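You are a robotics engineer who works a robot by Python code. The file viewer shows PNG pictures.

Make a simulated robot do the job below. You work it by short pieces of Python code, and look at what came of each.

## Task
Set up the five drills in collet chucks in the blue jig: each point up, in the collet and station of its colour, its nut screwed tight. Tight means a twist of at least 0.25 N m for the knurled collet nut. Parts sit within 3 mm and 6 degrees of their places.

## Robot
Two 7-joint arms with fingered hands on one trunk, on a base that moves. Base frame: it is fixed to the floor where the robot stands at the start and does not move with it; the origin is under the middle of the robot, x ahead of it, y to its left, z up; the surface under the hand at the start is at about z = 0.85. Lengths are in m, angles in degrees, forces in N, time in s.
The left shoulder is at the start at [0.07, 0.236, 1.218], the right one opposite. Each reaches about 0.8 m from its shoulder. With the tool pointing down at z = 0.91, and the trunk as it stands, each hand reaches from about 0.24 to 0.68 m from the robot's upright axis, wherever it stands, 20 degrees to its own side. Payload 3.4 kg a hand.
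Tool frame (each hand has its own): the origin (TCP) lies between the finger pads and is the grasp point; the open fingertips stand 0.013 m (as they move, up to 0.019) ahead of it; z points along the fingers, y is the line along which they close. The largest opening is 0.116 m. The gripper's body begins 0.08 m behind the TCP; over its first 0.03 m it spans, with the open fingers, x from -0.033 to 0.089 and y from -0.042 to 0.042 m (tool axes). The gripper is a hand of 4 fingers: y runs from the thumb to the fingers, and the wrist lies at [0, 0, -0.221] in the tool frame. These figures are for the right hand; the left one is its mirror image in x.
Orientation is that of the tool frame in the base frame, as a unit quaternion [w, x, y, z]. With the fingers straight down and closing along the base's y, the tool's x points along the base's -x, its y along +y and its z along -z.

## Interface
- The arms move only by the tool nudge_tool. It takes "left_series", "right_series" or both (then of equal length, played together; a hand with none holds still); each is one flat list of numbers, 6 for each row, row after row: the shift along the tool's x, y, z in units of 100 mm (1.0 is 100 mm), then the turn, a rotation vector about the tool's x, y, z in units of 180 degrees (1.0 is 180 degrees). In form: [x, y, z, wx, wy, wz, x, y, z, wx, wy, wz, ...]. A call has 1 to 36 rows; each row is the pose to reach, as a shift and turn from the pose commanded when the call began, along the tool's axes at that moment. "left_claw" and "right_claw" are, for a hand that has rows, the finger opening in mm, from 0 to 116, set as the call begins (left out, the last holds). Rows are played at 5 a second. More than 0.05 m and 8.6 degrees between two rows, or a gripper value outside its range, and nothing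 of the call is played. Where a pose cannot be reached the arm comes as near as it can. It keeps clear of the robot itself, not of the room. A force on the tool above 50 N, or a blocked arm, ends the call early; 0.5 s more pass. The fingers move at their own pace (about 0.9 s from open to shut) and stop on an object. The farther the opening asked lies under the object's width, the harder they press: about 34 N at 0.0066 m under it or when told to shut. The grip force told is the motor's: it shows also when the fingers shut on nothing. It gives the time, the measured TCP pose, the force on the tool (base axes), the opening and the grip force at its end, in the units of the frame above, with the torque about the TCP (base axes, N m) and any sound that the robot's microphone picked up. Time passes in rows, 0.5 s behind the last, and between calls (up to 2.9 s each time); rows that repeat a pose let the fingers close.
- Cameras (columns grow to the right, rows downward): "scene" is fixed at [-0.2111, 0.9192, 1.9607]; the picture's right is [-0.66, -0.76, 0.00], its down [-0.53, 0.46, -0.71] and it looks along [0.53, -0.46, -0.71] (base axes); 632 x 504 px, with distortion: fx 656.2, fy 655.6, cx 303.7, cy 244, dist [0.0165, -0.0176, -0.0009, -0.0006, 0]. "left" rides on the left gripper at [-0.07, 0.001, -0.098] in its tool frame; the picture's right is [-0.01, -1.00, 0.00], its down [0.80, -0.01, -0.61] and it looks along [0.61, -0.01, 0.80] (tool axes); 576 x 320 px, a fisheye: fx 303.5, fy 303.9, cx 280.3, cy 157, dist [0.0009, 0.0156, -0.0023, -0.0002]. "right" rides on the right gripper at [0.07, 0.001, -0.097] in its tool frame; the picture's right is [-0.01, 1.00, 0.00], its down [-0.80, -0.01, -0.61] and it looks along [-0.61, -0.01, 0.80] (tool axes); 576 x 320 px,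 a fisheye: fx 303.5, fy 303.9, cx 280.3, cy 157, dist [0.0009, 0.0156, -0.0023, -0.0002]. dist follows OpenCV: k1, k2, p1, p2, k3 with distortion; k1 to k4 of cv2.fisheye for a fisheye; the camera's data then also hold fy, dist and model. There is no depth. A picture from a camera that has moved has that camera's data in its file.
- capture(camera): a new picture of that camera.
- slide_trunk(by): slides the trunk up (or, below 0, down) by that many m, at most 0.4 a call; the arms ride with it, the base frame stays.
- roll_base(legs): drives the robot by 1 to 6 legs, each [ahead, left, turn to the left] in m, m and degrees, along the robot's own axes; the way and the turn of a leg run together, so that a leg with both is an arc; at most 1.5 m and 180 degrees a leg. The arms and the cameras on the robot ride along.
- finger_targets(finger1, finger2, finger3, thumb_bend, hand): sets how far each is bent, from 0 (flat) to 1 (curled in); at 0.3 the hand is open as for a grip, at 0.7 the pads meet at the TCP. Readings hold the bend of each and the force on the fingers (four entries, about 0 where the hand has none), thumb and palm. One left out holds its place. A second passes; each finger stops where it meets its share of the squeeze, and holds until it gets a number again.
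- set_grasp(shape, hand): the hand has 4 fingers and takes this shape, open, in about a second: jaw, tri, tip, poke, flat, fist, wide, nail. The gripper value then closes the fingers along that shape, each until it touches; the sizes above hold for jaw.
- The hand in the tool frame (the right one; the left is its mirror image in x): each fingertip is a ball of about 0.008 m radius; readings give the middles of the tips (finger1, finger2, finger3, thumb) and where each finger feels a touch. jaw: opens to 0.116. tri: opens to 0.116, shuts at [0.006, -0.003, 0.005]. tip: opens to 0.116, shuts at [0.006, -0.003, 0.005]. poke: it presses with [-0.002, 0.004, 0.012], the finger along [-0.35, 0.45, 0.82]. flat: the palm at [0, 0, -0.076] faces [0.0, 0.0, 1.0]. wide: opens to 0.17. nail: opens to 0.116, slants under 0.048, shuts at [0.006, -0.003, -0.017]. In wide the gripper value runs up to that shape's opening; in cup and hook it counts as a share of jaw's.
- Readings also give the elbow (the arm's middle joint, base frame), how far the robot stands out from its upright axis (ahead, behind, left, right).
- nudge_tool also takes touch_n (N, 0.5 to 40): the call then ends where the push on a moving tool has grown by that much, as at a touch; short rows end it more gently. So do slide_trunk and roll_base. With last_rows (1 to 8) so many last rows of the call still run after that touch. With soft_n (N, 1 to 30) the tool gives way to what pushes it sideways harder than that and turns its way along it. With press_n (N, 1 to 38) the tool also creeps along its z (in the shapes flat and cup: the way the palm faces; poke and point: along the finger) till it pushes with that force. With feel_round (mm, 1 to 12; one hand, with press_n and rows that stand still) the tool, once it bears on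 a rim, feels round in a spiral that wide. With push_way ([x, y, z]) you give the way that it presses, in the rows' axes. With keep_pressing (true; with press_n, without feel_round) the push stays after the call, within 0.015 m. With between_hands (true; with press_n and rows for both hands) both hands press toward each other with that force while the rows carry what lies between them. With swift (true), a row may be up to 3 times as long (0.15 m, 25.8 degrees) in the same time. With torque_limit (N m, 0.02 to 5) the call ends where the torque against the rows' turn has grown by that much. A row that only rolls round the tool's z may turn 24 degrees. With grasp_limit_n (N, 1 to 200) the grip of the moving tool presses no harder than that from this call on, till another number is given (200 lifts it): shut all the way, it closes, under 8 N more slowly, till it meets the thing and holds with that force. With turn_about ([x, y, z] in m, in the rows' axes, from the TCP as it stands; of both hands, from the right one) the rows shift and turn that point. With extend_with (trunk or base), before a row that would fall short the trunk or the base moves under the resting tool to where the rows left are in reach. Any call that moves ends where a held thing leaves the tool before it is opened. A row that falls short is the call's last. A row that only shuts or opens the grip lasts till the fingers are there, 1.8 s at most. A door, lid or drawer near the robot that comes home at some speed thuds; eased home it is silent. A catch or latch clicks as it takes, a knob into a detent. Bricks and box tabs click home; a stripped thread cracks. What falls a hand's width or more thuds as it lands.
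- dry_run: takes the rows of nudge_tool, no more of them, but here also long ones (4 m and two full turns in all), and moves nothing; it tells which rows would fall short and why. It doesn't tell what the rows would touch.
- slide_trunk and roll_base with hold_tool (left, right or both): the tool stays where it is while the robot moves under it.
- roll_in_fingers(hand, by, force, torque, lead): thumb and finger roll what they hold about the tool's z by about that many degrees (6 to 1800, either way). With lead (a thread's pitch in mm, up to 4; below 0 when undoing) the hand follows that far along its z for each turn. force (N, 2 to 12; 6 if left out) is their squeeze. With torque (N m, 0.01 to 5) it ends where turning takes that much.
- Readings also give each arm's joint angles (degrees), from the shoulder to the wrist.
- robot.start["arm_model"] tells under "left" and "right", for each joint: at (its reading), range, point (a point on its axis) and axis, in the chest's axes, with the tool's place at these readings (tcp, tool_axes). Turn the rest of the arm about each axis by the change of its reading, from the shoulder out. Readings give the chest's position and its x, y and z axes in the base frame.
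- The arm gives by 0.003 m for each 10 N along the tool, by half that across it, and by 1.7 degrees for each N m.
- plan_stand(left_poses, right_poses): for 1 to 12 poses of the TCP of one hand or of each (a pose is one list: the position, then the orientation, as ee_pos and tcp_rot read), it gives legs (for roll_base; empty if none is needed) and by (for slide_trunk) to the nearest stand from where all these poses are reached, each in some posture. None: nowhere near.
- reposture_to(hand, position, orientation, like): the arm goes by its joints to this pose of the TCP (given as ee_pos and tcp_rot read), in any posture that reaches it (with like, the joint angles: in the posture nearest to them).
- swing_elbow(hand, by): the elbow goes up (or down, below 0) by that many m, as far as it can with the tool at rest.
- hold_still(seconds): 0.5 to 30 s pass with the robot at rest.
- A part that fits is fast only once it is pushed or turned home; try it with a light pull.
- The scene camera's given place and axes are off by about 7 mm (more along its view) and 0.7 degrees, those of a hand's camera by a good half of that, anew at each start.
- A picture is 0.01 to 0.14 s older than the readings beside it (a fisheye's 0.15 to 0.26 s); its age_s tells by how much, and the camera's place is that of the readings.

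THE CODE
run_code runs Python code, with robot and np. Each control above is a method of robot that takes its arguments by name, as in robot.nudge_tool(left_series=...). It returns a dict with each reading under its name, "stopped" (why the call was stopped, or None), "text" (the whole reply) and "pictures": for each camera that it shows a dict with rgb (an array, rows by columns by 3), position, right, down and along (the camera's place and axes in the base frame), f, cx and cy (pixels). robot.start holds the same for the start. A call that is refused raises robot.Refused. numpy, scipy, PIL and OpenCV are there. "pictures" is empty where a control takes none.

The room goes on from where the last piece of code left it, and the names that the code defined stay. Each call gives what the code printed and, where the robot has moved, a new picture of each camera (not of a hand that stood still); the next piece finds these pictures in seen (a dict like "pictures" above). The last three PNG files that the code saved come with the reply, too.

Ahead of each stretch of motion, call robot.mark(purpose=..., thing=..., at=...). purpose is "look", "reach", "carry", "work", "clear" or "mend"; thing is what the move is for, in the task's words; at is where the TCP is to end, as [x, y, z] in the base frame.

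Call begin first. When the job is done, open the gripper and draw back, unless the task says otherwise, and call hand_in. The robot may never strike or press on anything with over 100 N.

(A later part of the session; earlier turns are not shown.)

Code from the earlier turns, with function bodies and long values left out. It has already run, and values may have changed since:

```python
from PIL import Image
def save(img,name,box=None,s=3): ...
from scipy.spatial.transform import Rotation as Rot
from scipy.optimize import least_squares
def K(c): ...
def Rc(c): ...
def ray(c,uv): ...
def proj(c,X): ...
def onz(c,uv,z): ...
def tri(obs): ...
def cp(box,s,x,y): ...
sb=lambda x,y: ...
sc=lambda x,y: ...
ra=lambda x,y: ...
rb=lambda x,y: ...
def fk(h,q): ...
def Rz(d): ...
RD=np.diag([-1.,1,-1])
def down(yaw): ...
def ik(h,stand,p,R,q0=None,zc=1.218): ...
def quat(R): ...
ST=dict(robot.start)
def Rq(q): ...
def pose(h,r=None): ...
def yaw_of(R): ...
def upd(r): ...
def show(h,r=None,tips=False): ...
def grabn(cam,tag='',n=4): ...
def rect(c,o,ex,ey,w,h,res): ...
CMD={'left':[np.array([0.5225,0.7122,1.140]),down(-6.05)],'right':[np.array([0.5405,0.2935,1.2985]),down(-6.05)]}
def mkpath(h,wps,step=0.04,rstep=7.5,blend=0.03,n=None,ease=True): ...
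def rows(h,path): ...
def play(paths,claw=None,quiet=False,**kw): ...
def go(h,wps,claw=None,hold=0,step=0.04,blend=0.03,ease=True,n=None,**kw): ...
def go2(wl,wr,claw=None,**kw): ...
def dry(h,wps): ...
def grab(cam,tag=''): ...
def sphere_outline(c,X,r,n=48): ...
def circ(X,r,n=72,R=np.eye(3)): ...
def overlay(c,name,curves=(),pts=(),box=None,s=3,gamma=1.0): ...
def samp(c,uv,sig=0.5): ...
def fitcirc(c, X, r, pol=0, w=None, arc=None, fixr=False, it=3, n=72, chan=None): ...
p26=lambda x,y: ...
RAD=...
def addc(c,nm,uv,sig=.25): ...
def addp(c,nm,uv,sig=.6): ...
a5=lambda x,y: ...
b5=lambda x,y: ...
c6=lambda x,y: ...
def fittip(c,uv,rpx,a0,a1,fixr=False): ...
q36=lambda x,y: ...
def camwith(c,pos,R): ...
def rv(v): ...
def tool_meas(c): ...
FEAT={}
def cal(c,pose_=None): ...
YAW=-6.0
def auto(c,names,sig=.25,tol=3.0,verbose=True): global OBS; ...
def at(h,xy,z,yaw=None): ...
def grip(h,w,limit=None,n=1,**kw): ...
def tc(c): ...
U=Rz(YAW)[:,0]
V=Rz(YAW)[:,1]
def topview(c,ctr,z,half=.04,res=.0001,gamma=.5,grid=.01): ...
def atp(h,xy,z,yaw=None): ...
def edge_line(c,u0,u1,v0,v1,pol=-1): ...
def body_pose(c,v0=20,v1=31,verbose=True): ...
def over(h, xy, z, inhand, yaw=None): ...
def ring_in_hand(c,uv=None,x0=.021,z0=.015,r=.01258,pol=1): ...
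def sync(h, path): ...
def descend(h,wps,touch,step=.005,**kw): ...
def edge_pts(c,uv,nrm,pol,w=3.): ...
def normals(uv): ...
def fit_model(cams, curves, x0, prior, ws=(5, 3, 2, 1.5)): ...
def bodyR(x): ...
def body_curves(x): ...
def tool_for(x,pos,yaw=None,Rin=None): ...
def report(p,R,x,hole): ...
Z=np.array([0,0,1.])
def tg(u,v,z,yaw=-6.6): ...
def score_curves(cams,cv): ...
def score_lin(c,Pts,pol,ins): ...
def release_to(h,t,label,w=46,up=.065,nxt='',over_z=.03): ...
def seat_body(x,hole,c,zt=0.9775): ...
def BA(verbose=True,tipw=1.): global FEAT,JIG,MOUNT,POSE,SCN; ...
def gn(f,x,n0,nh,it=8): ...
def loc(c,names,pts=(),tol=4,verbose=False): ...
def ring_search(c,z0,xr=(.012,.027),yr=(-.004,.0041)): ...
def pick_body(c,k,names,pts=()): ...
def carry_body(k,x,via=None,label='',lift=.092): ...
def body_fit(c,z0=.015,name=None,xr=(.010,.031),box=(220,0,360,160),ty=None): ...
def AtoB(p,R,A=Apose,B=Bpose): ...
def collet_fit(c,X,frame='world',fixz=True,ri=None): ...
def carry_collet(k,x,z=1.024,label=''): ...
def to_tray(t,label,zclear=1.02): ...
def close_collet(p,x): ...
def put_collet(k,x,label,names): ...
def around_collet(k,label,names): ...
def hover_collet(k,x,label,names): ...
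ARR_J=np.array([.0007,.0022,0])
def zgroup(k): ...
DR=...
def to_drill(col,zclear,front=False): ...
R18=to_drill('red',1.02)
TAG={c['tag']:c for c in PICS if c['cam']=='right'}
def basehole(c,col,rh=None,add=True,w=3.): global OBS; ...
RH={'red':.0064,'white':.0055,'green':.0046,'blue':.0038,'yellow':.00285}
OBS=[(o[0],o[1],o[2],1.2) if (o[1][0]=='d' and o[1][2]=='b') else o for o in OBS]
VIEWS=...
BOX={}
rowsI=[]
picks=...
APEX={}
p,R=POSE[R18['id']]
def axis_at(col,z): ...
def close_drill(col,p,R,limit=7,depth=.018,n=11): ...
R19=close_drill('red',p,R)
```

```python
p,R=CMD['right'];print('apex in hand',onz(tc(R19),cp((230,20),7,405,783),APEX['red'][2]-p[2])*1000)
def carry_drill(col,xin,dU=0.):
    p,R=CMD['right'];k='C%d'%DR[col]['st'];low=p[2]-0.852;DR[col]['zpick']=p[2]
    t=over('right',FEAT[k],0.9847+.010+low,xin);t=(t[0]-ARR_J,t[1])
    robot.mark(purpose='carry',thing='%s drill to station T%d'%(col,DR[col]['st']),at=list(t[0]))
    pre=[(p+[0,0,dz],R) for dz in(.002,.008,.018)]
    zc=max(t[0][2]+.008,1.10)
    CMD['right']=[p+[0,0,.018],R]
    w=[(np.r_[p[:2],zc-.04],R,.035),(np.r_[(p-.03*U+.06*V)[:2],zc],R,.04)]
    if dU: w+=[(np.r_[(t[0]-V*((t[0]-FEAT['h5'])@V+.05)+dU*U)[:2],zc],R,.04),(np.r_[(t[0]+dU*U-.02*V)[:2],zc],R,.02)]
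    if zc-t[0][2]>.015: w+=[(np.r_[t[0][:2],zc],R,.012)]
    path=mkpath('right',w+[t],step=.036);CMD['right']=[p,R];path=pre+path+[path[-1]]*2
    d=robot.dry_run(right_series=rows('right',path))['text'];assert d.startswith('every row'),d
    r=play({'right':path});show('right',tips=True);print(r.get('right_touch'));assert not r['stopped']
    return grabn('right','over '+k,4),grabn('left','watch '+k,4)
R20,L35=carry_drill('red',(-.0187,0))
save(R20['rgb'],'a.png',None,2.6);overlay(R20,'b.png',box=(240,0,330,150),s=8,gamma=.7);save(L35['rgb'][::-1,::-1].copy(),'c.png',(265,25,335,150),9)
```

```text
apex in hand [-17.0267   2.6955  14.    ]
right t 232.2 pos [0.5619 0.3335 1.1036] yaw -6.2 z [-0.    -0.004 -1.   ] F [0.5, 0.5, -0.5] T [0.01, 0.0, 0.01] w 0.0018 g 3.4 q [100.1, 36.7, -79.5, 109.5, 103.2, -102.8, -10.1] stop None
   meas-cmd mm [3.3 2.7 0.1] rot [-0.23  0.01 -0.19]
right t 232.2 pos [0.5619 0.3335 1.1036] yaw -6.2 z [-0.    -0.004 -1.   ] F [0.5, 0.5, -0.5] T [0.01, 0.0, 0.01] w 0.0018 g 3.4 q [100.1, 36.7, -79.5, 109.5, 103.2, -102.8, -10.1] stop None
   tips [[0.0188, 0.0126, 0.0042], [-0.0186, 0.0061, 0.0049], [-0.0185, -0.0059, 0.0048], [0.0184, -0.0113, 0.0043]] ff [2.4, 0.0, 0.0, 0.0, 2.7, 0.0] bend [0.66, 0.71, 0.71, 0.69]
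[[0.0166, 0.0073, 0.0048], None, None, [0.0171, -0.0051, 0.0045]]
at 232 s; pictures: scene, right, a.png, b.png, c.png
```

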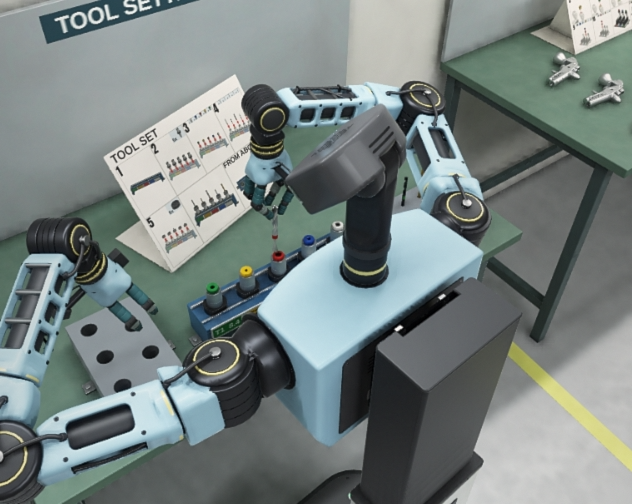

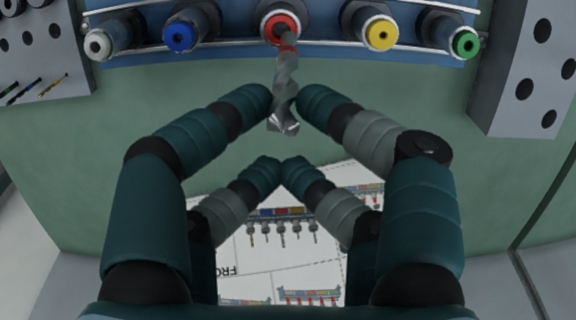

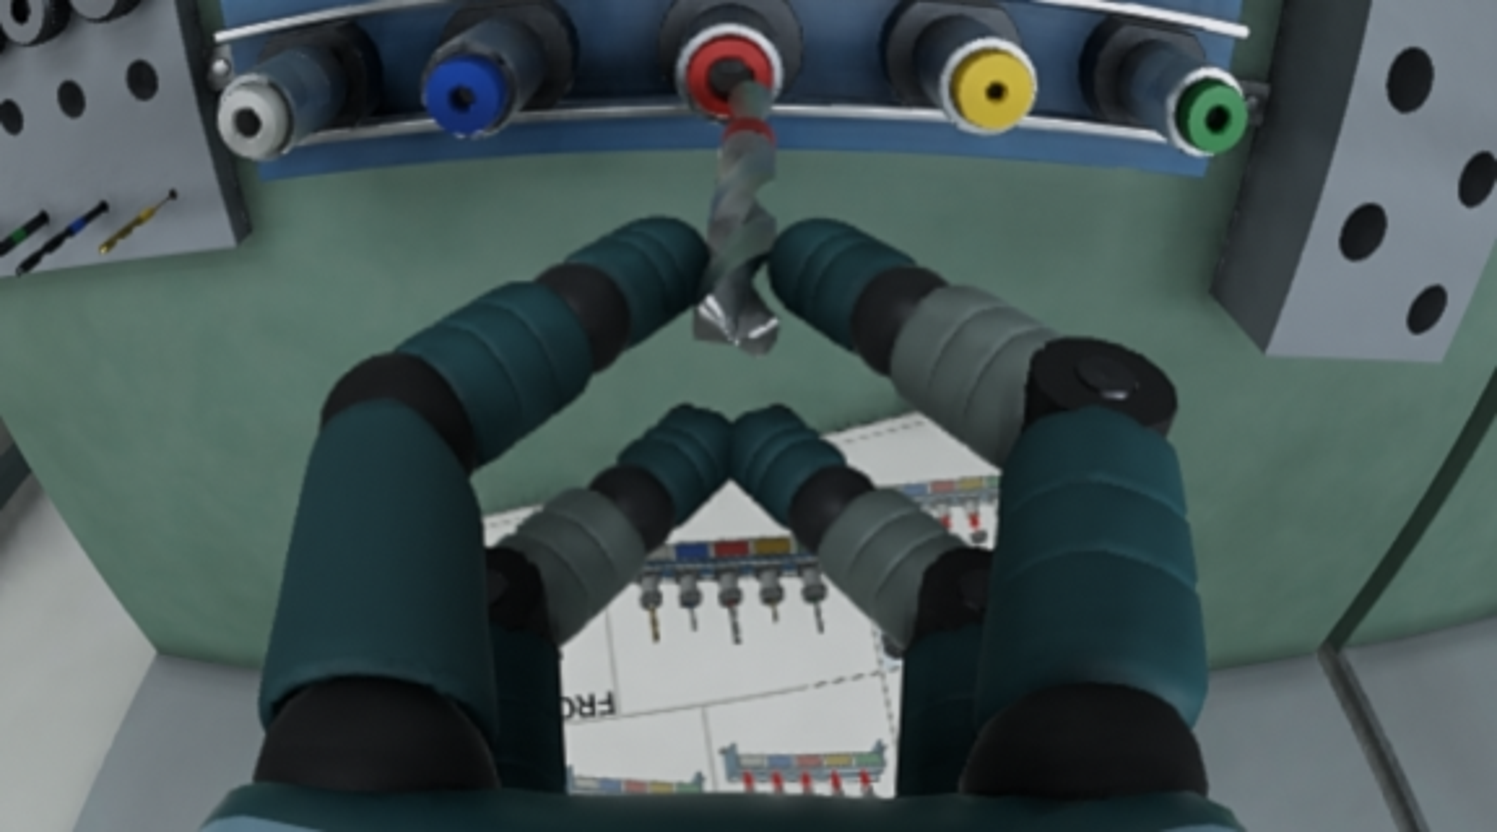

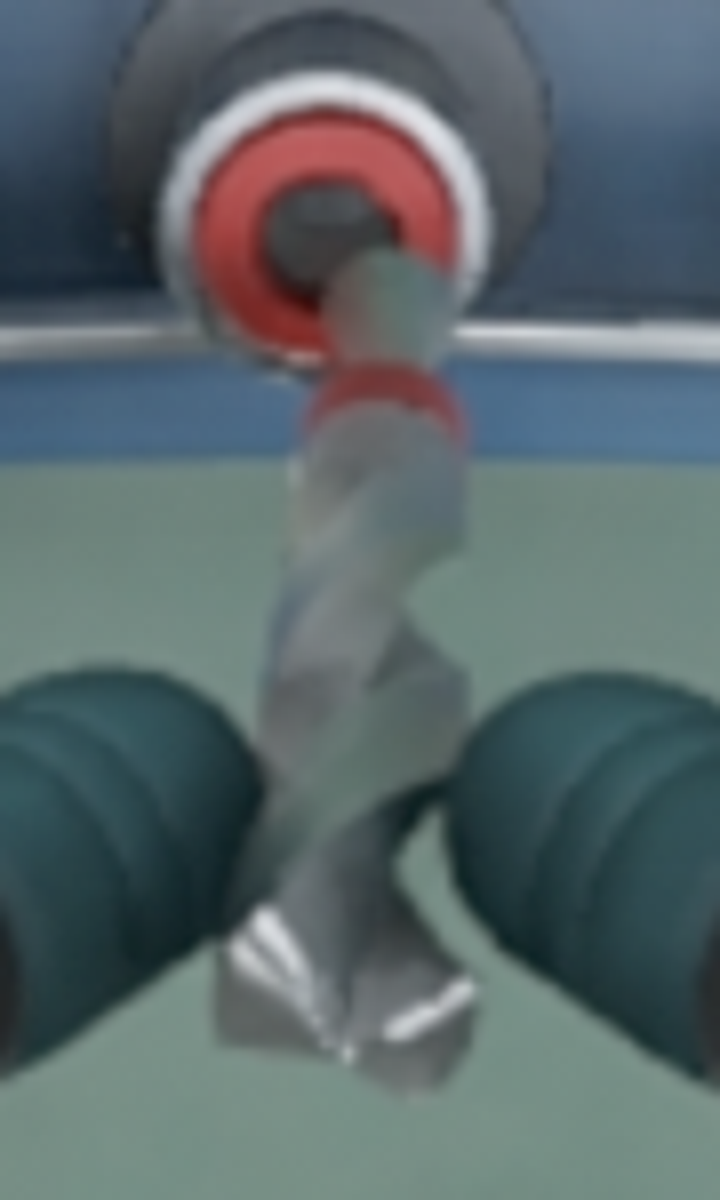

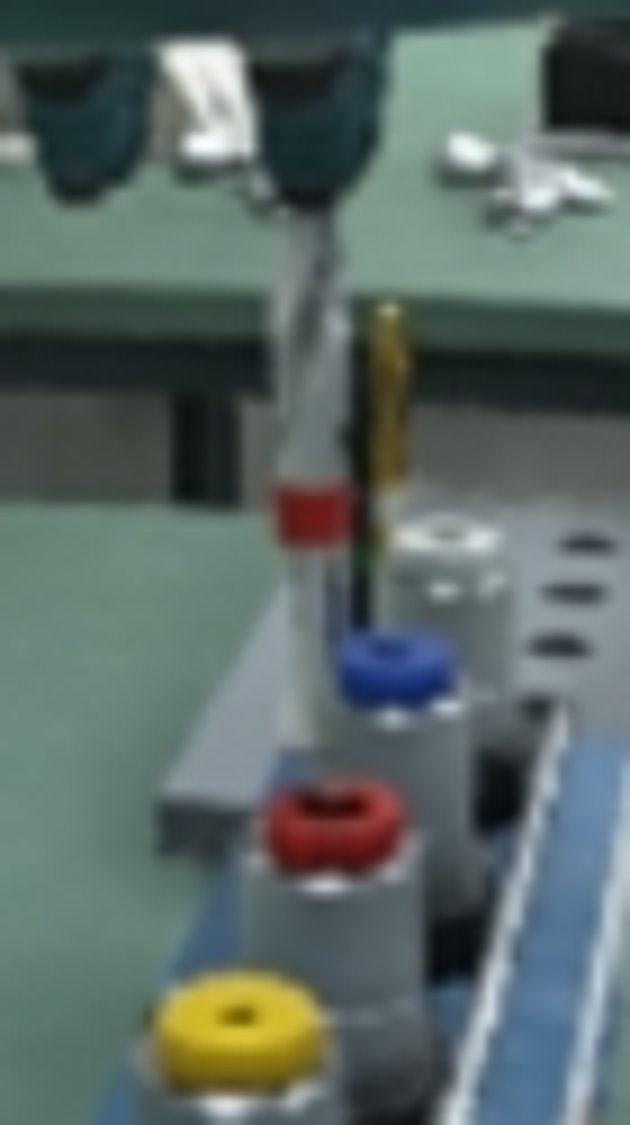

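```python
save(R20['rgb'],'a.png',None,2)
save(R20['rgb'],'b.png',(240,0,330,150),8)
save(L35['rgb'][::-1,::-1].copy(),'c.png',(245,25,335,200),6)
print(ST['right_fingertips'],ST['right_finger forces'],ST['right_gripper_width'])
print({k:v.round(4) for k,v in FEAT.items() if k[0] in 'BCn'})
```

```text
[[0.0188, 0.0126, 0.0042], [-0.0186, 0.0061, 0.0049], [-0.0185, -0.0059, 0.0048], [0.0184, -0.0113, 0.0043]] [2.4, 0.0, 0.0, 0.0, 2.7, 0.0] 0.0018
{'n1': array([0.4497, 0.0444, 0.8888]), 'n2': array([ 0.444 , -0.0115,  0.8888]), 'n3': array([ 0.4383, -0.0672,  0.8888]), 'n4': array([ 0.4198, -0.1314,  0.8888]), 'n5': array([ 0.4339, -0.1915,  0.8888]), 'B5': array([0.5259, 0.1792, 0.9779]), 'B2': array([0.5495, 0.412 , 0.9779]), 'B4': array([0.5338, 0.2564, 0.9779]), 'B3': array([0.5411, 0.3348, 0.9779]), 'B1': array([0.5571, 0.4896, 0.9779]), 'C3': array([0.5407, 0.335 , 0.9848]), 'C2': array([0.5491, 0.4117, 0.9848]), 'C5': array([0.5255, 0.1794, 0.9848]), 'C1': array([0.5569, 0.4895, 0.9829]), 'C4': array([0.5335, 0.2563, 0.9829])}
at 232 s; pictures: a.png, b.png, c.png
```

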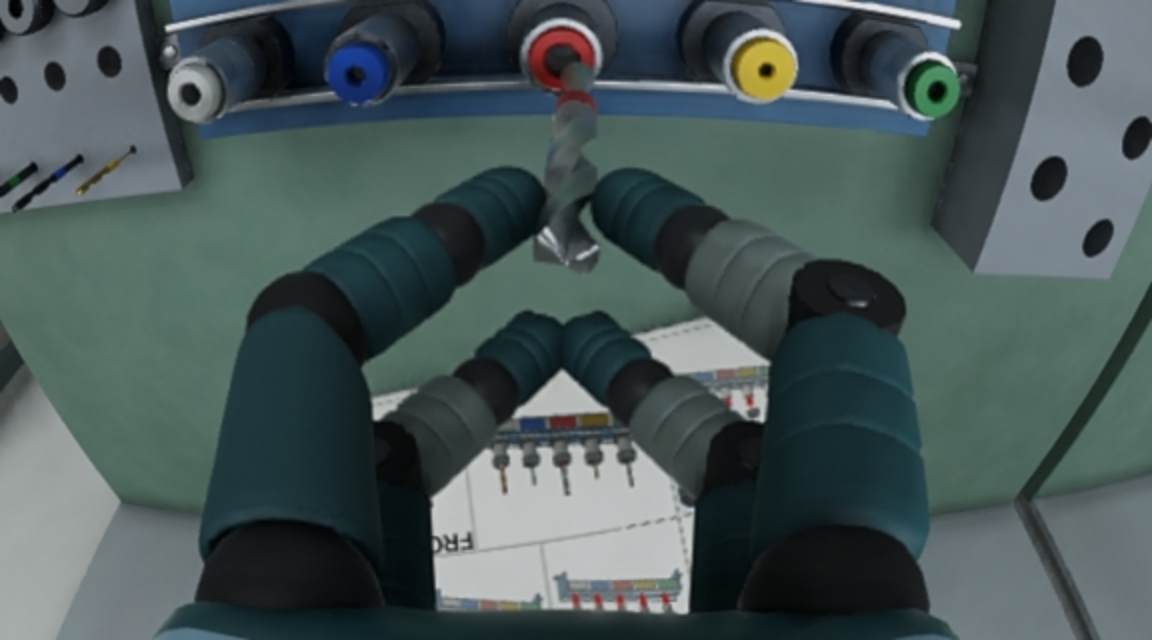

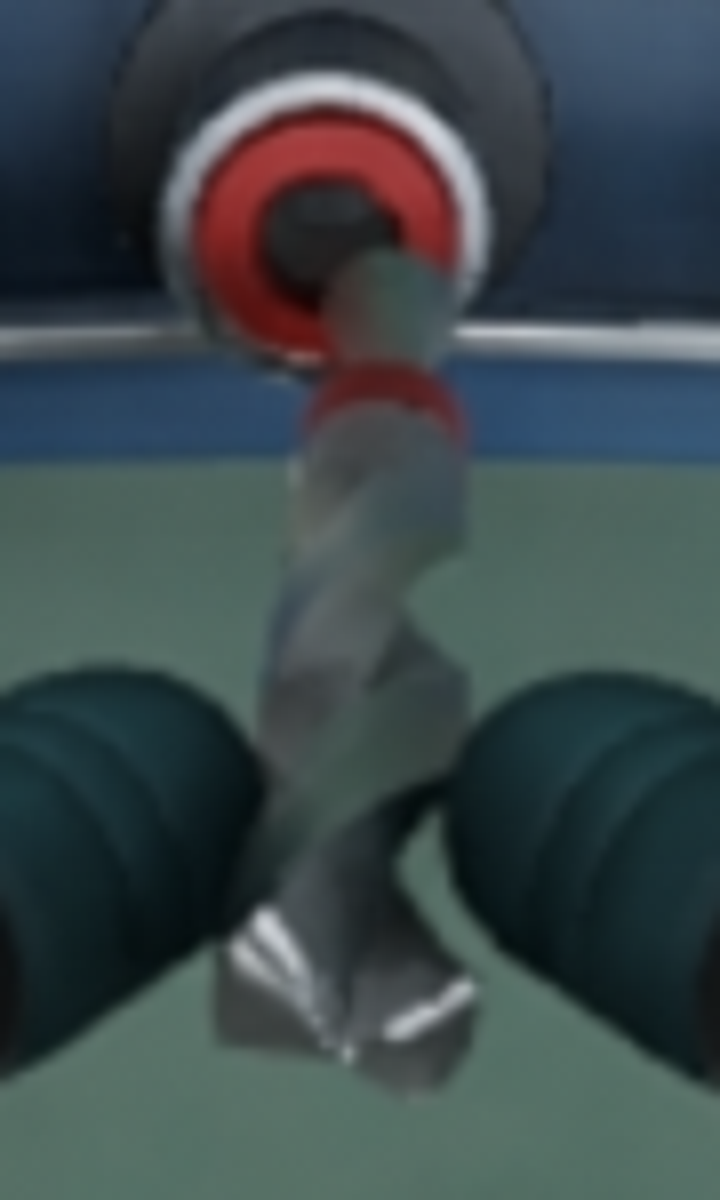

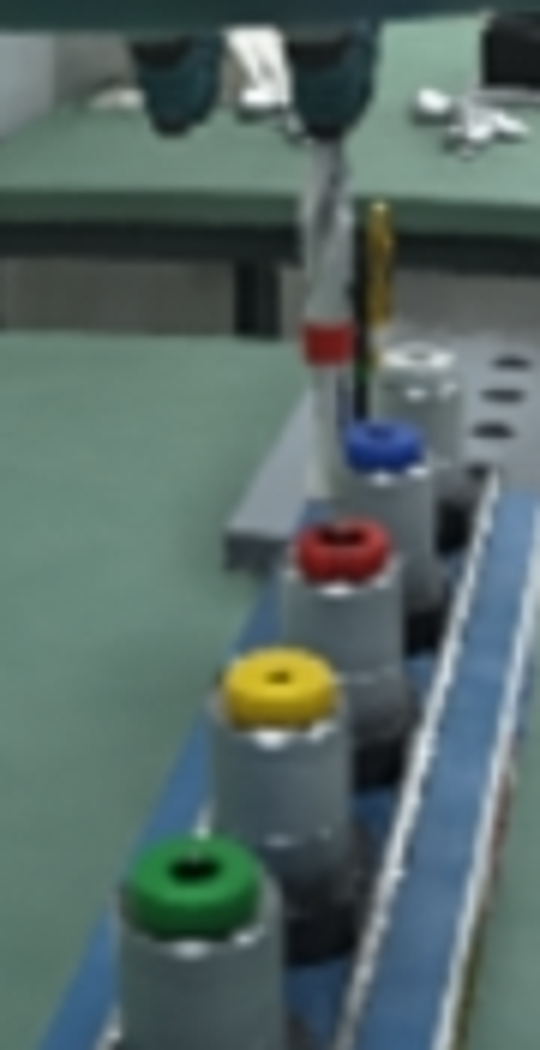

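```python
print(RAD)
FEAT['C1'][2]=FEAT['C4'][2]=0.9848
p,R=loc(R20,['C1','C2','C4','C5','k1','k2','k4','k5'],verbose=True)
pl,Rl=loc(L35,['C1','C2','C3','C4','C5'],verbose=True)
print([o[1] for o in OBS if o[0]==L35['id']])
cr=cal(R20);cl=cal(L35)
ims=overlay(R20,'a.png',[proj(cr,circ(FEAT[k],r_)) for k in['C1','C2','C3','C4','C5'] for r_ in(.0118,)]+[proj(cr,circ(FEAT['C3'],.006))],box=(70,0,500,80),s=4)
im=overlay(L35,None,[proj(cl,circ(FEAT[k],r_,40)) for k in['C1','C2','C3','C4','C5'] for r_ in(.0118,)],box=(241,120,331,295),s=7)
Image.fromarray(im[::-1,::-1].copy()).save('c.png')
```

```text
{'h': (0.0159, 1), 'b': (0.01258, 1), 'n': (0.0079, 1), 'c_red': (0.0068, 1), 'c_wh': (0.0052, 1), 'c_gr': (0.0047, 1), 'c_bl': (0.0037, 1), 'c_yel': (0.0029, 1), 'k': (0.0159, 1), 'B': (0.01258, 1), 'C3': (0.0068, 1), 'C2': (0.0029, 1), 'C5': (0.0052, 1), 'C1': (0.0047, 1), 'C4': (0.0037, 1), 't': (0.0111, 1)}
   C1 d mm [0.1 0.3] r 4.96 mad 0.10 n 72
   C2 d mm [-0.2 -0.2] r 2.86 mad 0.19 n 71
   C4 d mm [ 1.  -0.4] r 4.21 mad 0.15 n 72
   C5 d mm [-0.4  0.5] r 5.14 mad 0.10 n 72
   k1 d mm [-0.   0.1] r 16.12 mad 0.07 n 72
   k2 d mm [0.  0.1] r 16.14 mad 0.06 n 72
   k4 d mm [-0.  -0.2] r 16.06 mad 0.07 n 57
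loc ['C1', 'C2', 'C4', 'C5', 'k1', 'k2', 'k4'] [0.5605 0.333  1.1049] vs cmd [1.8 2.2 1.4] [-0.29 -0.16 -0.09]
   C1 d mm [0.  0.1] r 4.42 mad 0.13 n 69
   C2 d mm [-0.2  0.9] r 2.63 mad 0.12 n 72
   C3 d mm [-0.3 -1.8] r 6.26 mad 0.15 n 59
   C4 d mm [ 0.6 -1.5] r 4.19 mad 0.19 n 70
   C5 d mm [-0.6 -2. ] r 4.21 mad 0.13 n 72
loc ['C1', 'C2', 'C3', 'C4', 'C5'] [0.5238 0.6646 1.096 ] vs cmd [ 0.3 -1.1 -0.6] [-0.04 -0.09 -0.04]
['C1', 'C2', 'C3', 'C4', 'C5']
at 232 s; pictures: a.png, c.png
```

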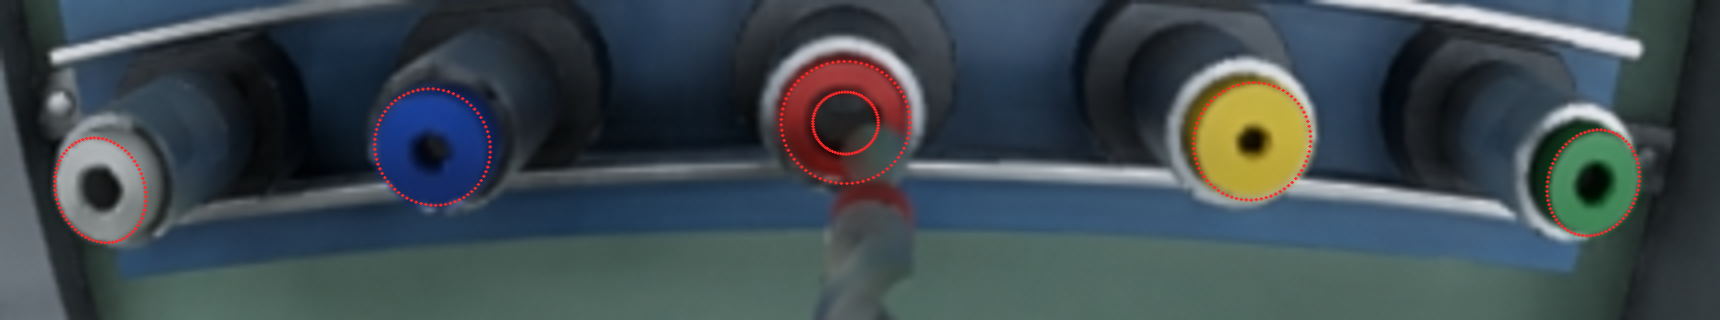

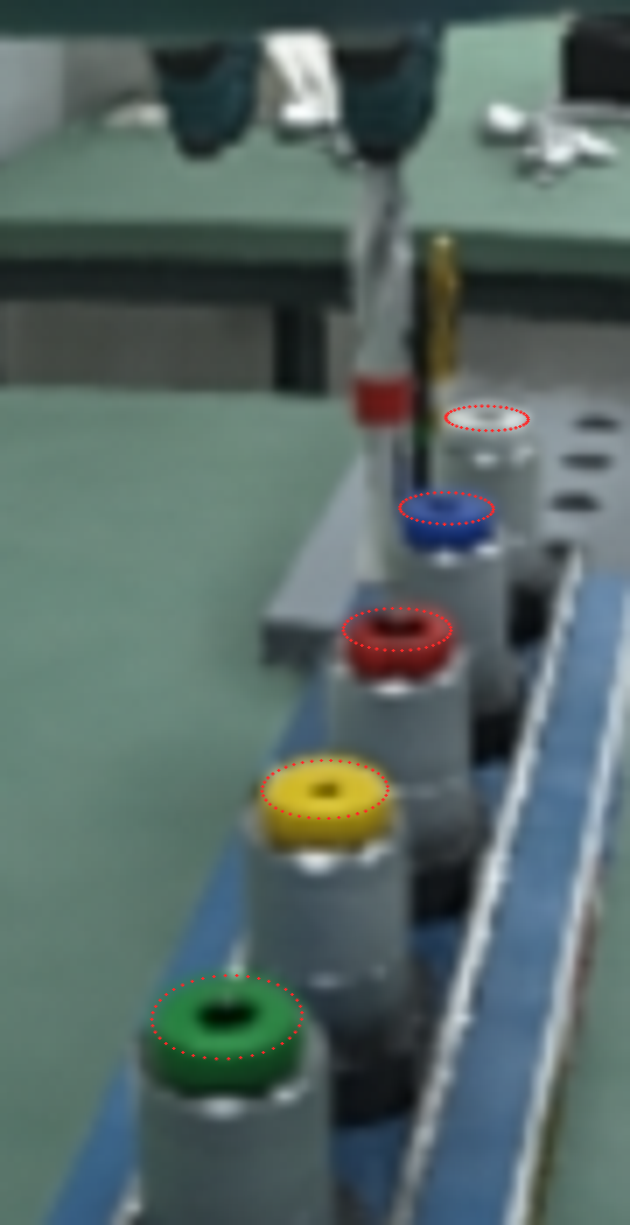

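```python
def unflip(uv): return np.array([575-uv[0],319-uv[1]])
bx=(240,0,330,150)
def UV(d): return np.array([d@U,d@V,d[2]])*1000
bl=unflip(cp((245,25,335,200),6,329,342))
band,res=tri([(cl,bl),(cr,cp(bx,8,386,425))]);print('band',band,res,UV(band-FEAT['C3']))
for z in(0.994,0.996,0.998,1.0):
    print(z,UV(onz(cr,cp(bx,8,392,310),z)-FEAT['C3']))
za=p[2]+(APEX['red'][2]-DR['red']['zpick'])
A=onz(cr,cp(bx,8,348,1055),za);print('apex',A,UV(A-FEAT['C3']),'tcp',UV(p-FEAT['C3']))
d=(band-A)/np.linalg.norm(band-A);print(UV(d))
for L in(.12,.122,.124): 
    E=A+d*L;print(L,UV(E-FEAT['C3']),(proj(cr,E)-[240,0]+.5)*8)
Rd=Rot.align_vectors([-d],[[0,0,1]])[0].as_matrix()
overlay(R20,'b.png',[proj(cr,circ(A+d*l,.006,40,Rd)) for l in(.004,np.linalg.norm(band-A)-.004,np.linalg.norm(band-A)+.004,.122)],box=bx,s=8)
im=overlay(L35,None,[proj(cl,circ(A+d*l,.006,20,Rd)) for l in(.004,.04,np.linalg.norm(band-A)-.004,np.linalg.norm(band-A)+.004,.122)],box=(261,180,311,295),s=10)
Image.fromarray(im[::-1,::-1].copy()).save('c.png')
```

```text
band [0.5424 0.3391 1.0383] [array([-0.5, -0.2]), array([0.1, 1.4])] [ 1.2418  4.2832 53.5843]
0.994 [3.7225 5.471  9.241 ]
0.996 [ 3.1807  5.4312 11.241 ]
0.998 [ 2.639   5.3913 13.241 ]
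1.0 [ 2.0972  5.3514 15.241 ]
apex [0.5436 0.336  1.1189] [  2.7302   1.3832 134.096 ] tcp [ 19.8372   0.1069 120.096 ]
[ -18.4714   35.9896 -999.1814]
0.12 [ 0.5136  5.702  14.1942] [396.4592 290.1306]
0.122 [ 0.4767  5.7739 12.1959] [396.8375 284.0535]
0.124 [ 0.4397  5.8459 10.1975] [397.2092 278.0828]
at 232 s; pictures: b.png, c.png
```

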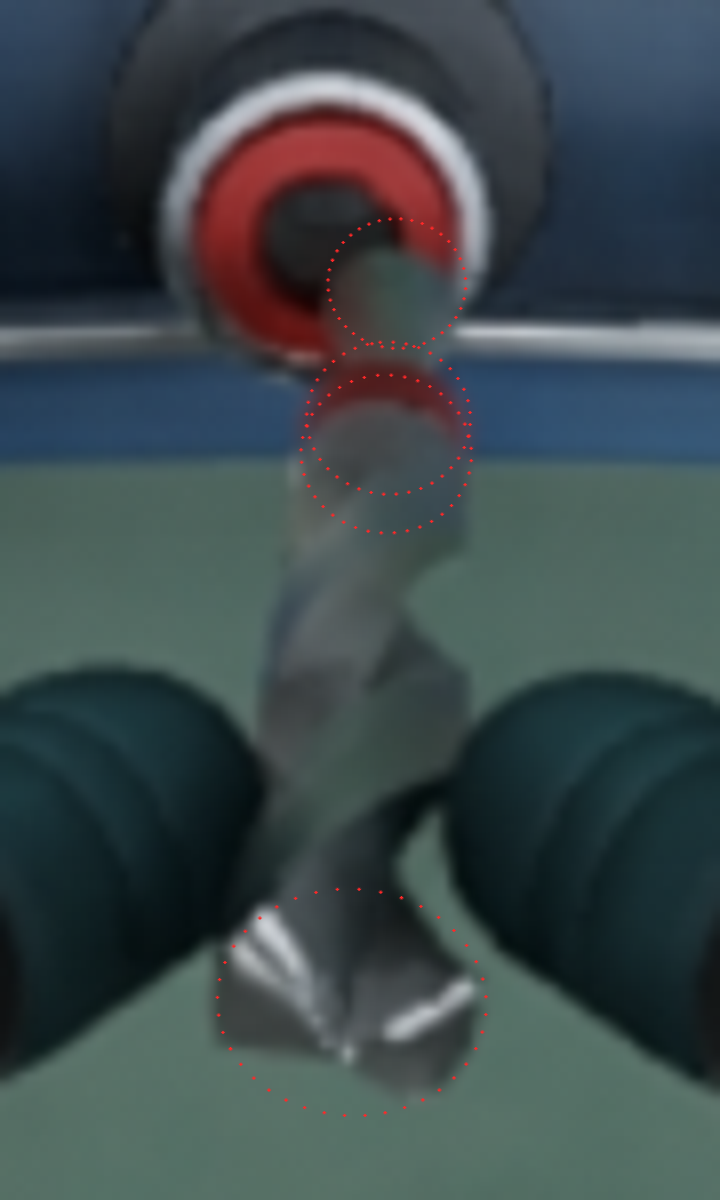

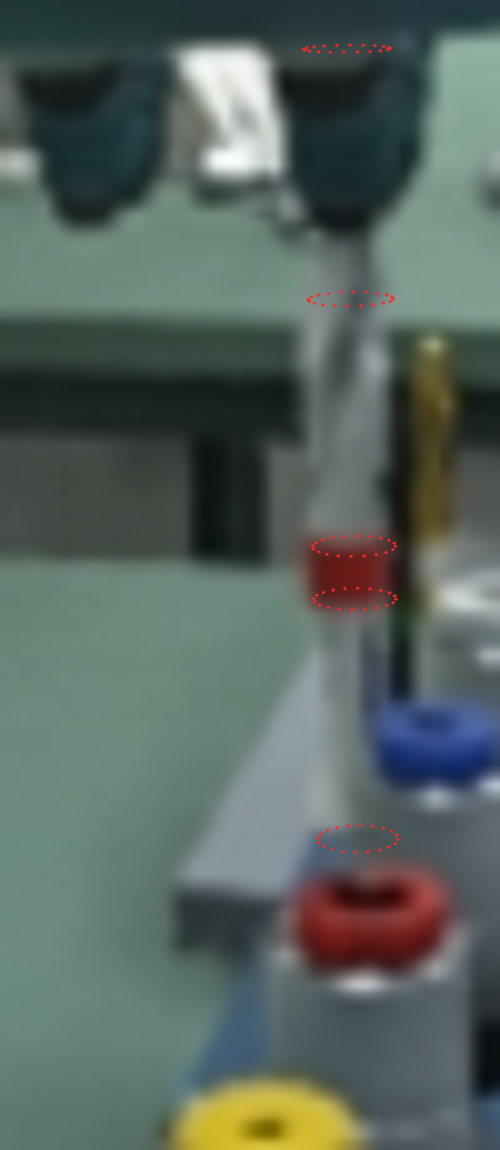

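```python
def set_inhand(col,p,R,A,E):
    DR[col]['A']=R.T@(A-p);DR[col]['E']=R.T@(E-p)
def drill_pose(col,R,dz,dxy=(0,0),upright=True):
    d=DR[col];ax=R@(d['A']-d['E']);ax/=np.linalg.norm(ax)
    w=np.cross(ax,Z);Rn=(rv(w/np.linalg.norm(w)*np.arcsin(np.linalg.norm(w)))@R) if upright and np.linalg.norm(w)>1e-6 else R
    t=FEAT['C%d'%d['st']]+dxy[0]*U+dxy[1]*V+[0,0,dz]
    return t-Rn@d['E'],Rn
E=onz(cr,cp(bx,8,392,310),0.9985);set_inhand('red',p,R,A,E);print(DR['red'])
CMD['right']=[p.copy(),R.copy()]
t=drill_pose('red',R,.004);print(UV(t[0]-p),np.degrees(Rot.from_matrix(t[1]@R.T).as_rotvec()))
robot.mark(purpose='carry',thing='red drill into the red collet',at=list(t[0]-[0,0,.038]))
r=go('right',[t],step=.006,hold=2)
R21=grabn('right','red 4mm',4);L36=grabn('left','red 4mm',4)
show('right',tips=True)
p,R=loc(R21,['C1','C2','C4','C5','k1','k2','k4','k5']);loc(L36,['C1','C2','C4','C5'])
def look_drill(col,cR,cL,p,R,bands=(),s=10):
    d=DR[col];A=p+R@d['A'];E=p+R@d['E'];C=FEAT['C%d'%d['st']];cr=cal(cR);ax=(A-E)/np.linalg.norm(A-E);Rd=Rot.align_vectors([ax],[[0,0,1]])[0].as_matrix()
    print('E',UV(E-C).round(1),'A',UV(A-C).round(1))
    u=proj(cr,C);bx=(int(u[0])-30,0,int(u[0])+30,80)
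    a=overlay(cR,None,box=bx,s=s);b=overlay(cR,None,[proj(cr,circ(E,d['r'],24,Rd)),proj(cr,circ(C,.0111,40))]+[proj(cr,circ(A-ax*l,d['r'],24,Rd)) for l in bands],pts=[proj(cr,C),proj(cr,E)],box=bx,s=s)
    Image.fromarray(np.hstack([a,b])).save('b.png');print('right box',bx,s)
    bl=None
    if cL is not None:
        cl=cal(cL);u=proj(cl,C);bl=(int(u[0])-20,int(u[1])-15,int(u[0])+20,int(u[1])+85)
        a=overlay(cL,None,box=bl,s=s)[::-1,::-1];b=overlay(cL,None,[proj(cl,circ(E,d['r'],12,Rd)),proj(cl,circ(C,.0111,30))]+[proj(cl,circ(A-ax*l,d['r'],12,Rd)) for l in bands],box=bl,s=s)[::-1,::-1]
        Image.fromarray(np.hstack([a,b])).save('c.png');print('left box',bl,s)
    return bx,bl
bx,bl=look_drill('red',R21,L36,p,R,(.0765,.0845))
```

```text
{'k': 'r', 'r': 0.006, 'st': 3, 'zpick': np.float64(0.9607816456830912), 'A': array([ 0.0171,  0.0012, -0.0141]), 'E': array([0.0177, 0.0057, 0.1063])}
[-2.7039 -1.8468 -9.592 ] [-1.9035  0.0916  0.    ]
right t 233.6 pos [0.5574 0.3315 1.0933] yaw -6.1 z [-0.002 -0.036 -0.999] F [0.4, -0.8, -0.3] T [-0.01, 0.02, 0.01] w 0.0018 g 3.2 q [99.5, 36.4, -80.7, 110.6, 102.1, -103.0, -9.1] stop None
   meas-cmd mm [-0.2  0.1 -2. ] rot [0.13 0.18 0.  ]
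right t 233.6 pos [0.5574 0.3315 1.0933] yaw -6.1 z [-0.002 -0.036 -0.999] F [0.4, -0.8, -0.3] T [-0.01, 0.02, 0.01] w 0.0018 g 3.2 q [99.5, 36.4, -80.7, 110.6, 102.1, -103.0, -9.1] stop None
   tips [[0.0188, 0.0126, 0.0042], [-0.0186, 0.0061, 0.0049], [-0.0185, -0.0059, 0.0048], [0.0184, -0.0113, 0.0043]] ff [2.5, 0.0, 0.0, 0.0, 2.5, 0.0] bend [0.66, 0.71, 0.71, 0.69]
loc ['C1', 'C2', 'C4', 'C5', 'k1', 'k2'] [0.5573 0.3311 1.0938] vs cmd [-0.3 -0.3 -1.5] [ 0.14  0.15 -0.04]
loc ['C1', 'C2', 'C4', 'C5'] [0.5236 0.6649 1.0962] vs cmd [ 0.2 -0.9 -0.4] [-0.06 -0.09 -0.04]
E [-0.5 -0.1  2.6] A [ -0.2  -0.3 123. ]
right box (258, 0, 318, 80) 10
left box (253, 189, 293, 289) 10
at 234 s; pictures: scene, right, b.png, c.png
```

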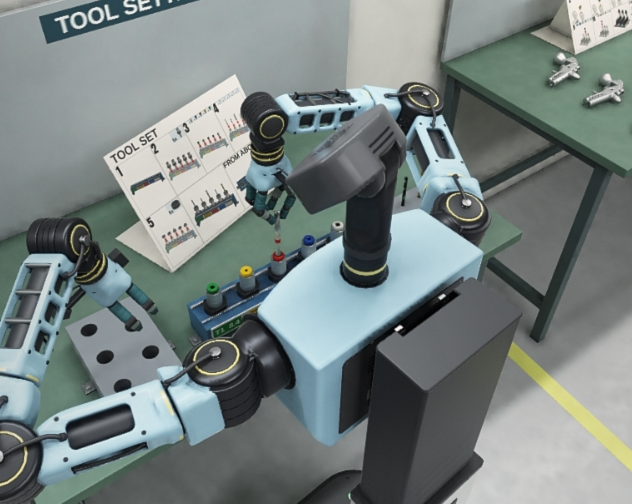

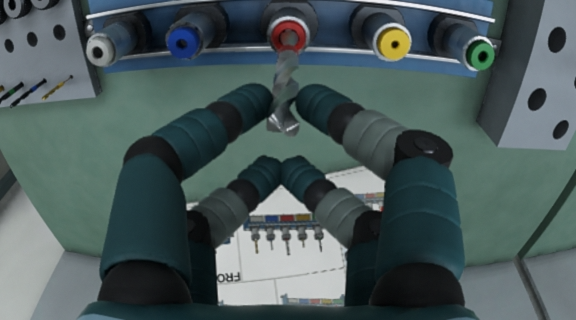

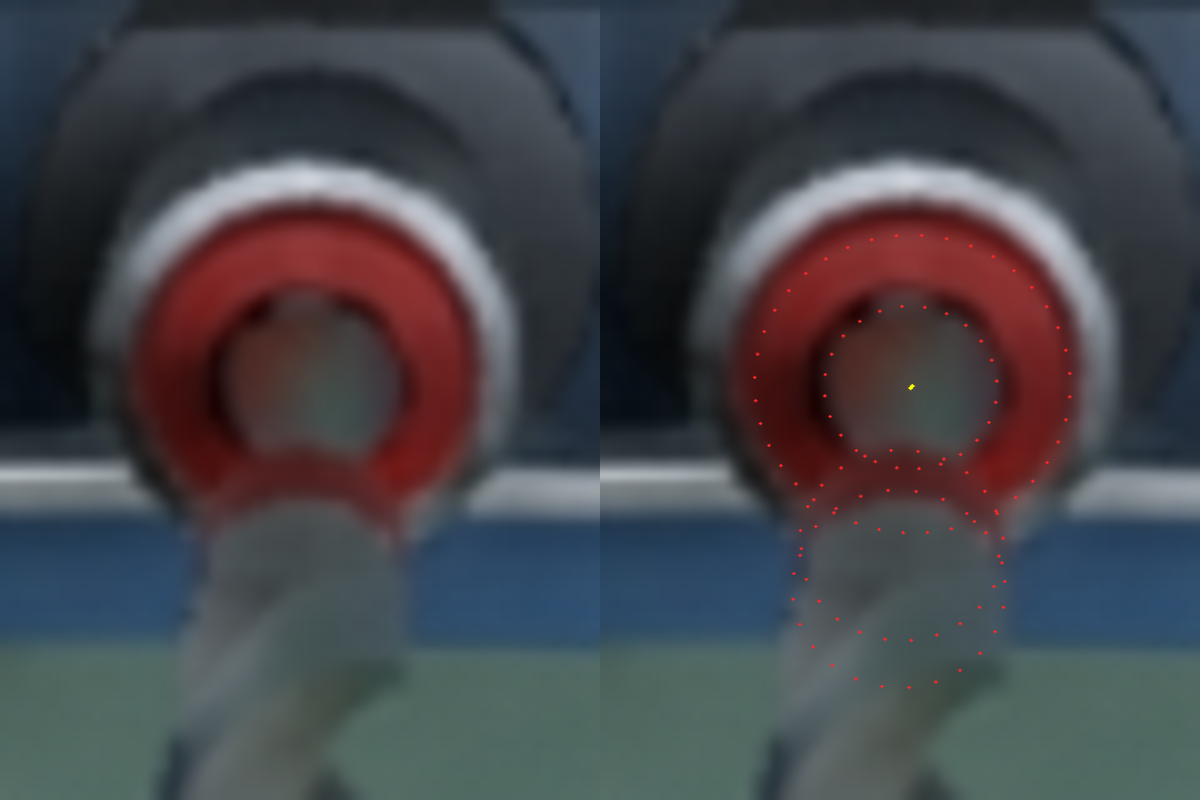

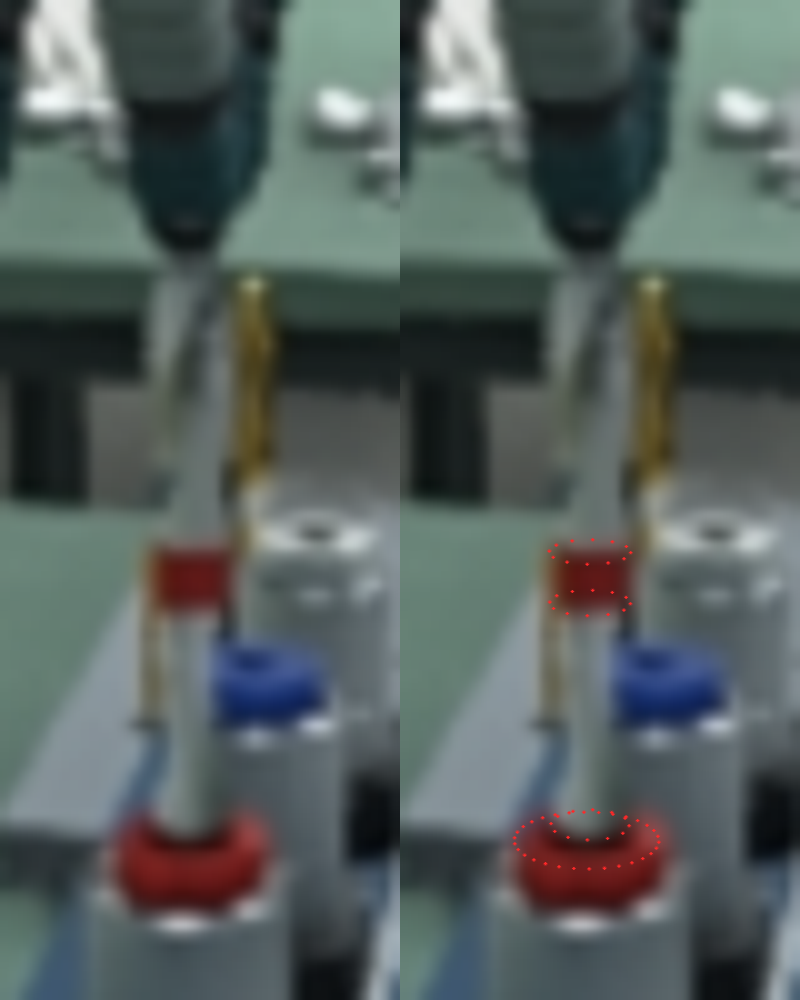

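```python
CMD['right']=[p.copy(),R.copy()]
t=drill_pose('red',R,0.,upright=False)
robot.mark(purpose='carry',thing='red drill down into the red collet',at=list(t[0]-[0,0,.038]))
r=descend('right',[(t[0]+[0,0,.0008],R),(t[0]-[0,0,.038],R)],2.0)
R22=grabn('right','red in',4);L37=grabn('left','red in',4)
show('right',tips=True)
p,R=loc(R22,['C1','C2','C4','C5','k1','k2','k4','k5']);loc(L37,['C1','C2','C4','C5'])
bx,bl=look_drill('red',R22,L37,p,R,(.0765,.0845))
```

```text
right t 236.2 pos [0.557  0.3304 1.0586] yaw -6.1 z [-0.004 -0.034 -0.999] F [0.4, 1.1, -0.4] T [-0.01, 0.0, -0.03] w 0.0042 g 4.1 q [95.6, 37.6, -82.9, 112.9, 97.8, -99.8, -8.9] stop stopped in row 9 (right hand): the force on the tool changed by as much as was asked; the commanded pose now lies on the row's line, as far along as the tool got
   meas-cmd mm [-0.9 -0.8  5.4] rot [0.11 0.14 0.05]
right t 236.2 pos [0.557  0.3304 1.0586] yaw -6.1 z [-0.004 -0.034 -0.999] F [0.4, 1.1, -0.4] T [-0.01, 0.0, -0.03] w 0.0042 g 4.1 q [95.6, 37.6, -82.9, 112.9, 97.8, -99.8, -8.9] stop stopped in row 9 (right hand): the force on the tool changed by as much as was asked; the commanded pose now lies on the row's line, as far along as the tool got
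   tips [[0.019, 0.0146, 0.0036], [-0.0186, 0.0061, 0.0049], [-0.0185, -0.0059, 0.0048], [0.0179, -0.0104, 0.0043]] ff [2.8, 0.1, 0.1, 0.0, 2.7, 0.1] bend [0.66, 0.71, 0.71, 0.67]
loc ['C1', 'C2', 'C4', 'C5', 'k1'] [0.5571 0.3297 1.0567] vs cmd [-0.8 -1.5 -1.9] [ 0.02 -0.01  0.01]
loc ['C1', 'C2', 'C4', 'C5'] [0.5237 0.6646 1.096 ] vs cmd [ 0.3 -1.2 -0.6] [-0.02 -0.07 -0.09]
E [ -0.6  -1.5 -34.5] A [-0.3 -1.8 85.9]
right box (260, 0, 320, 80) 10
left box (253, 189, 293, 289) 10
at 236 s; pictures: scene, right, b.png, c.png
```

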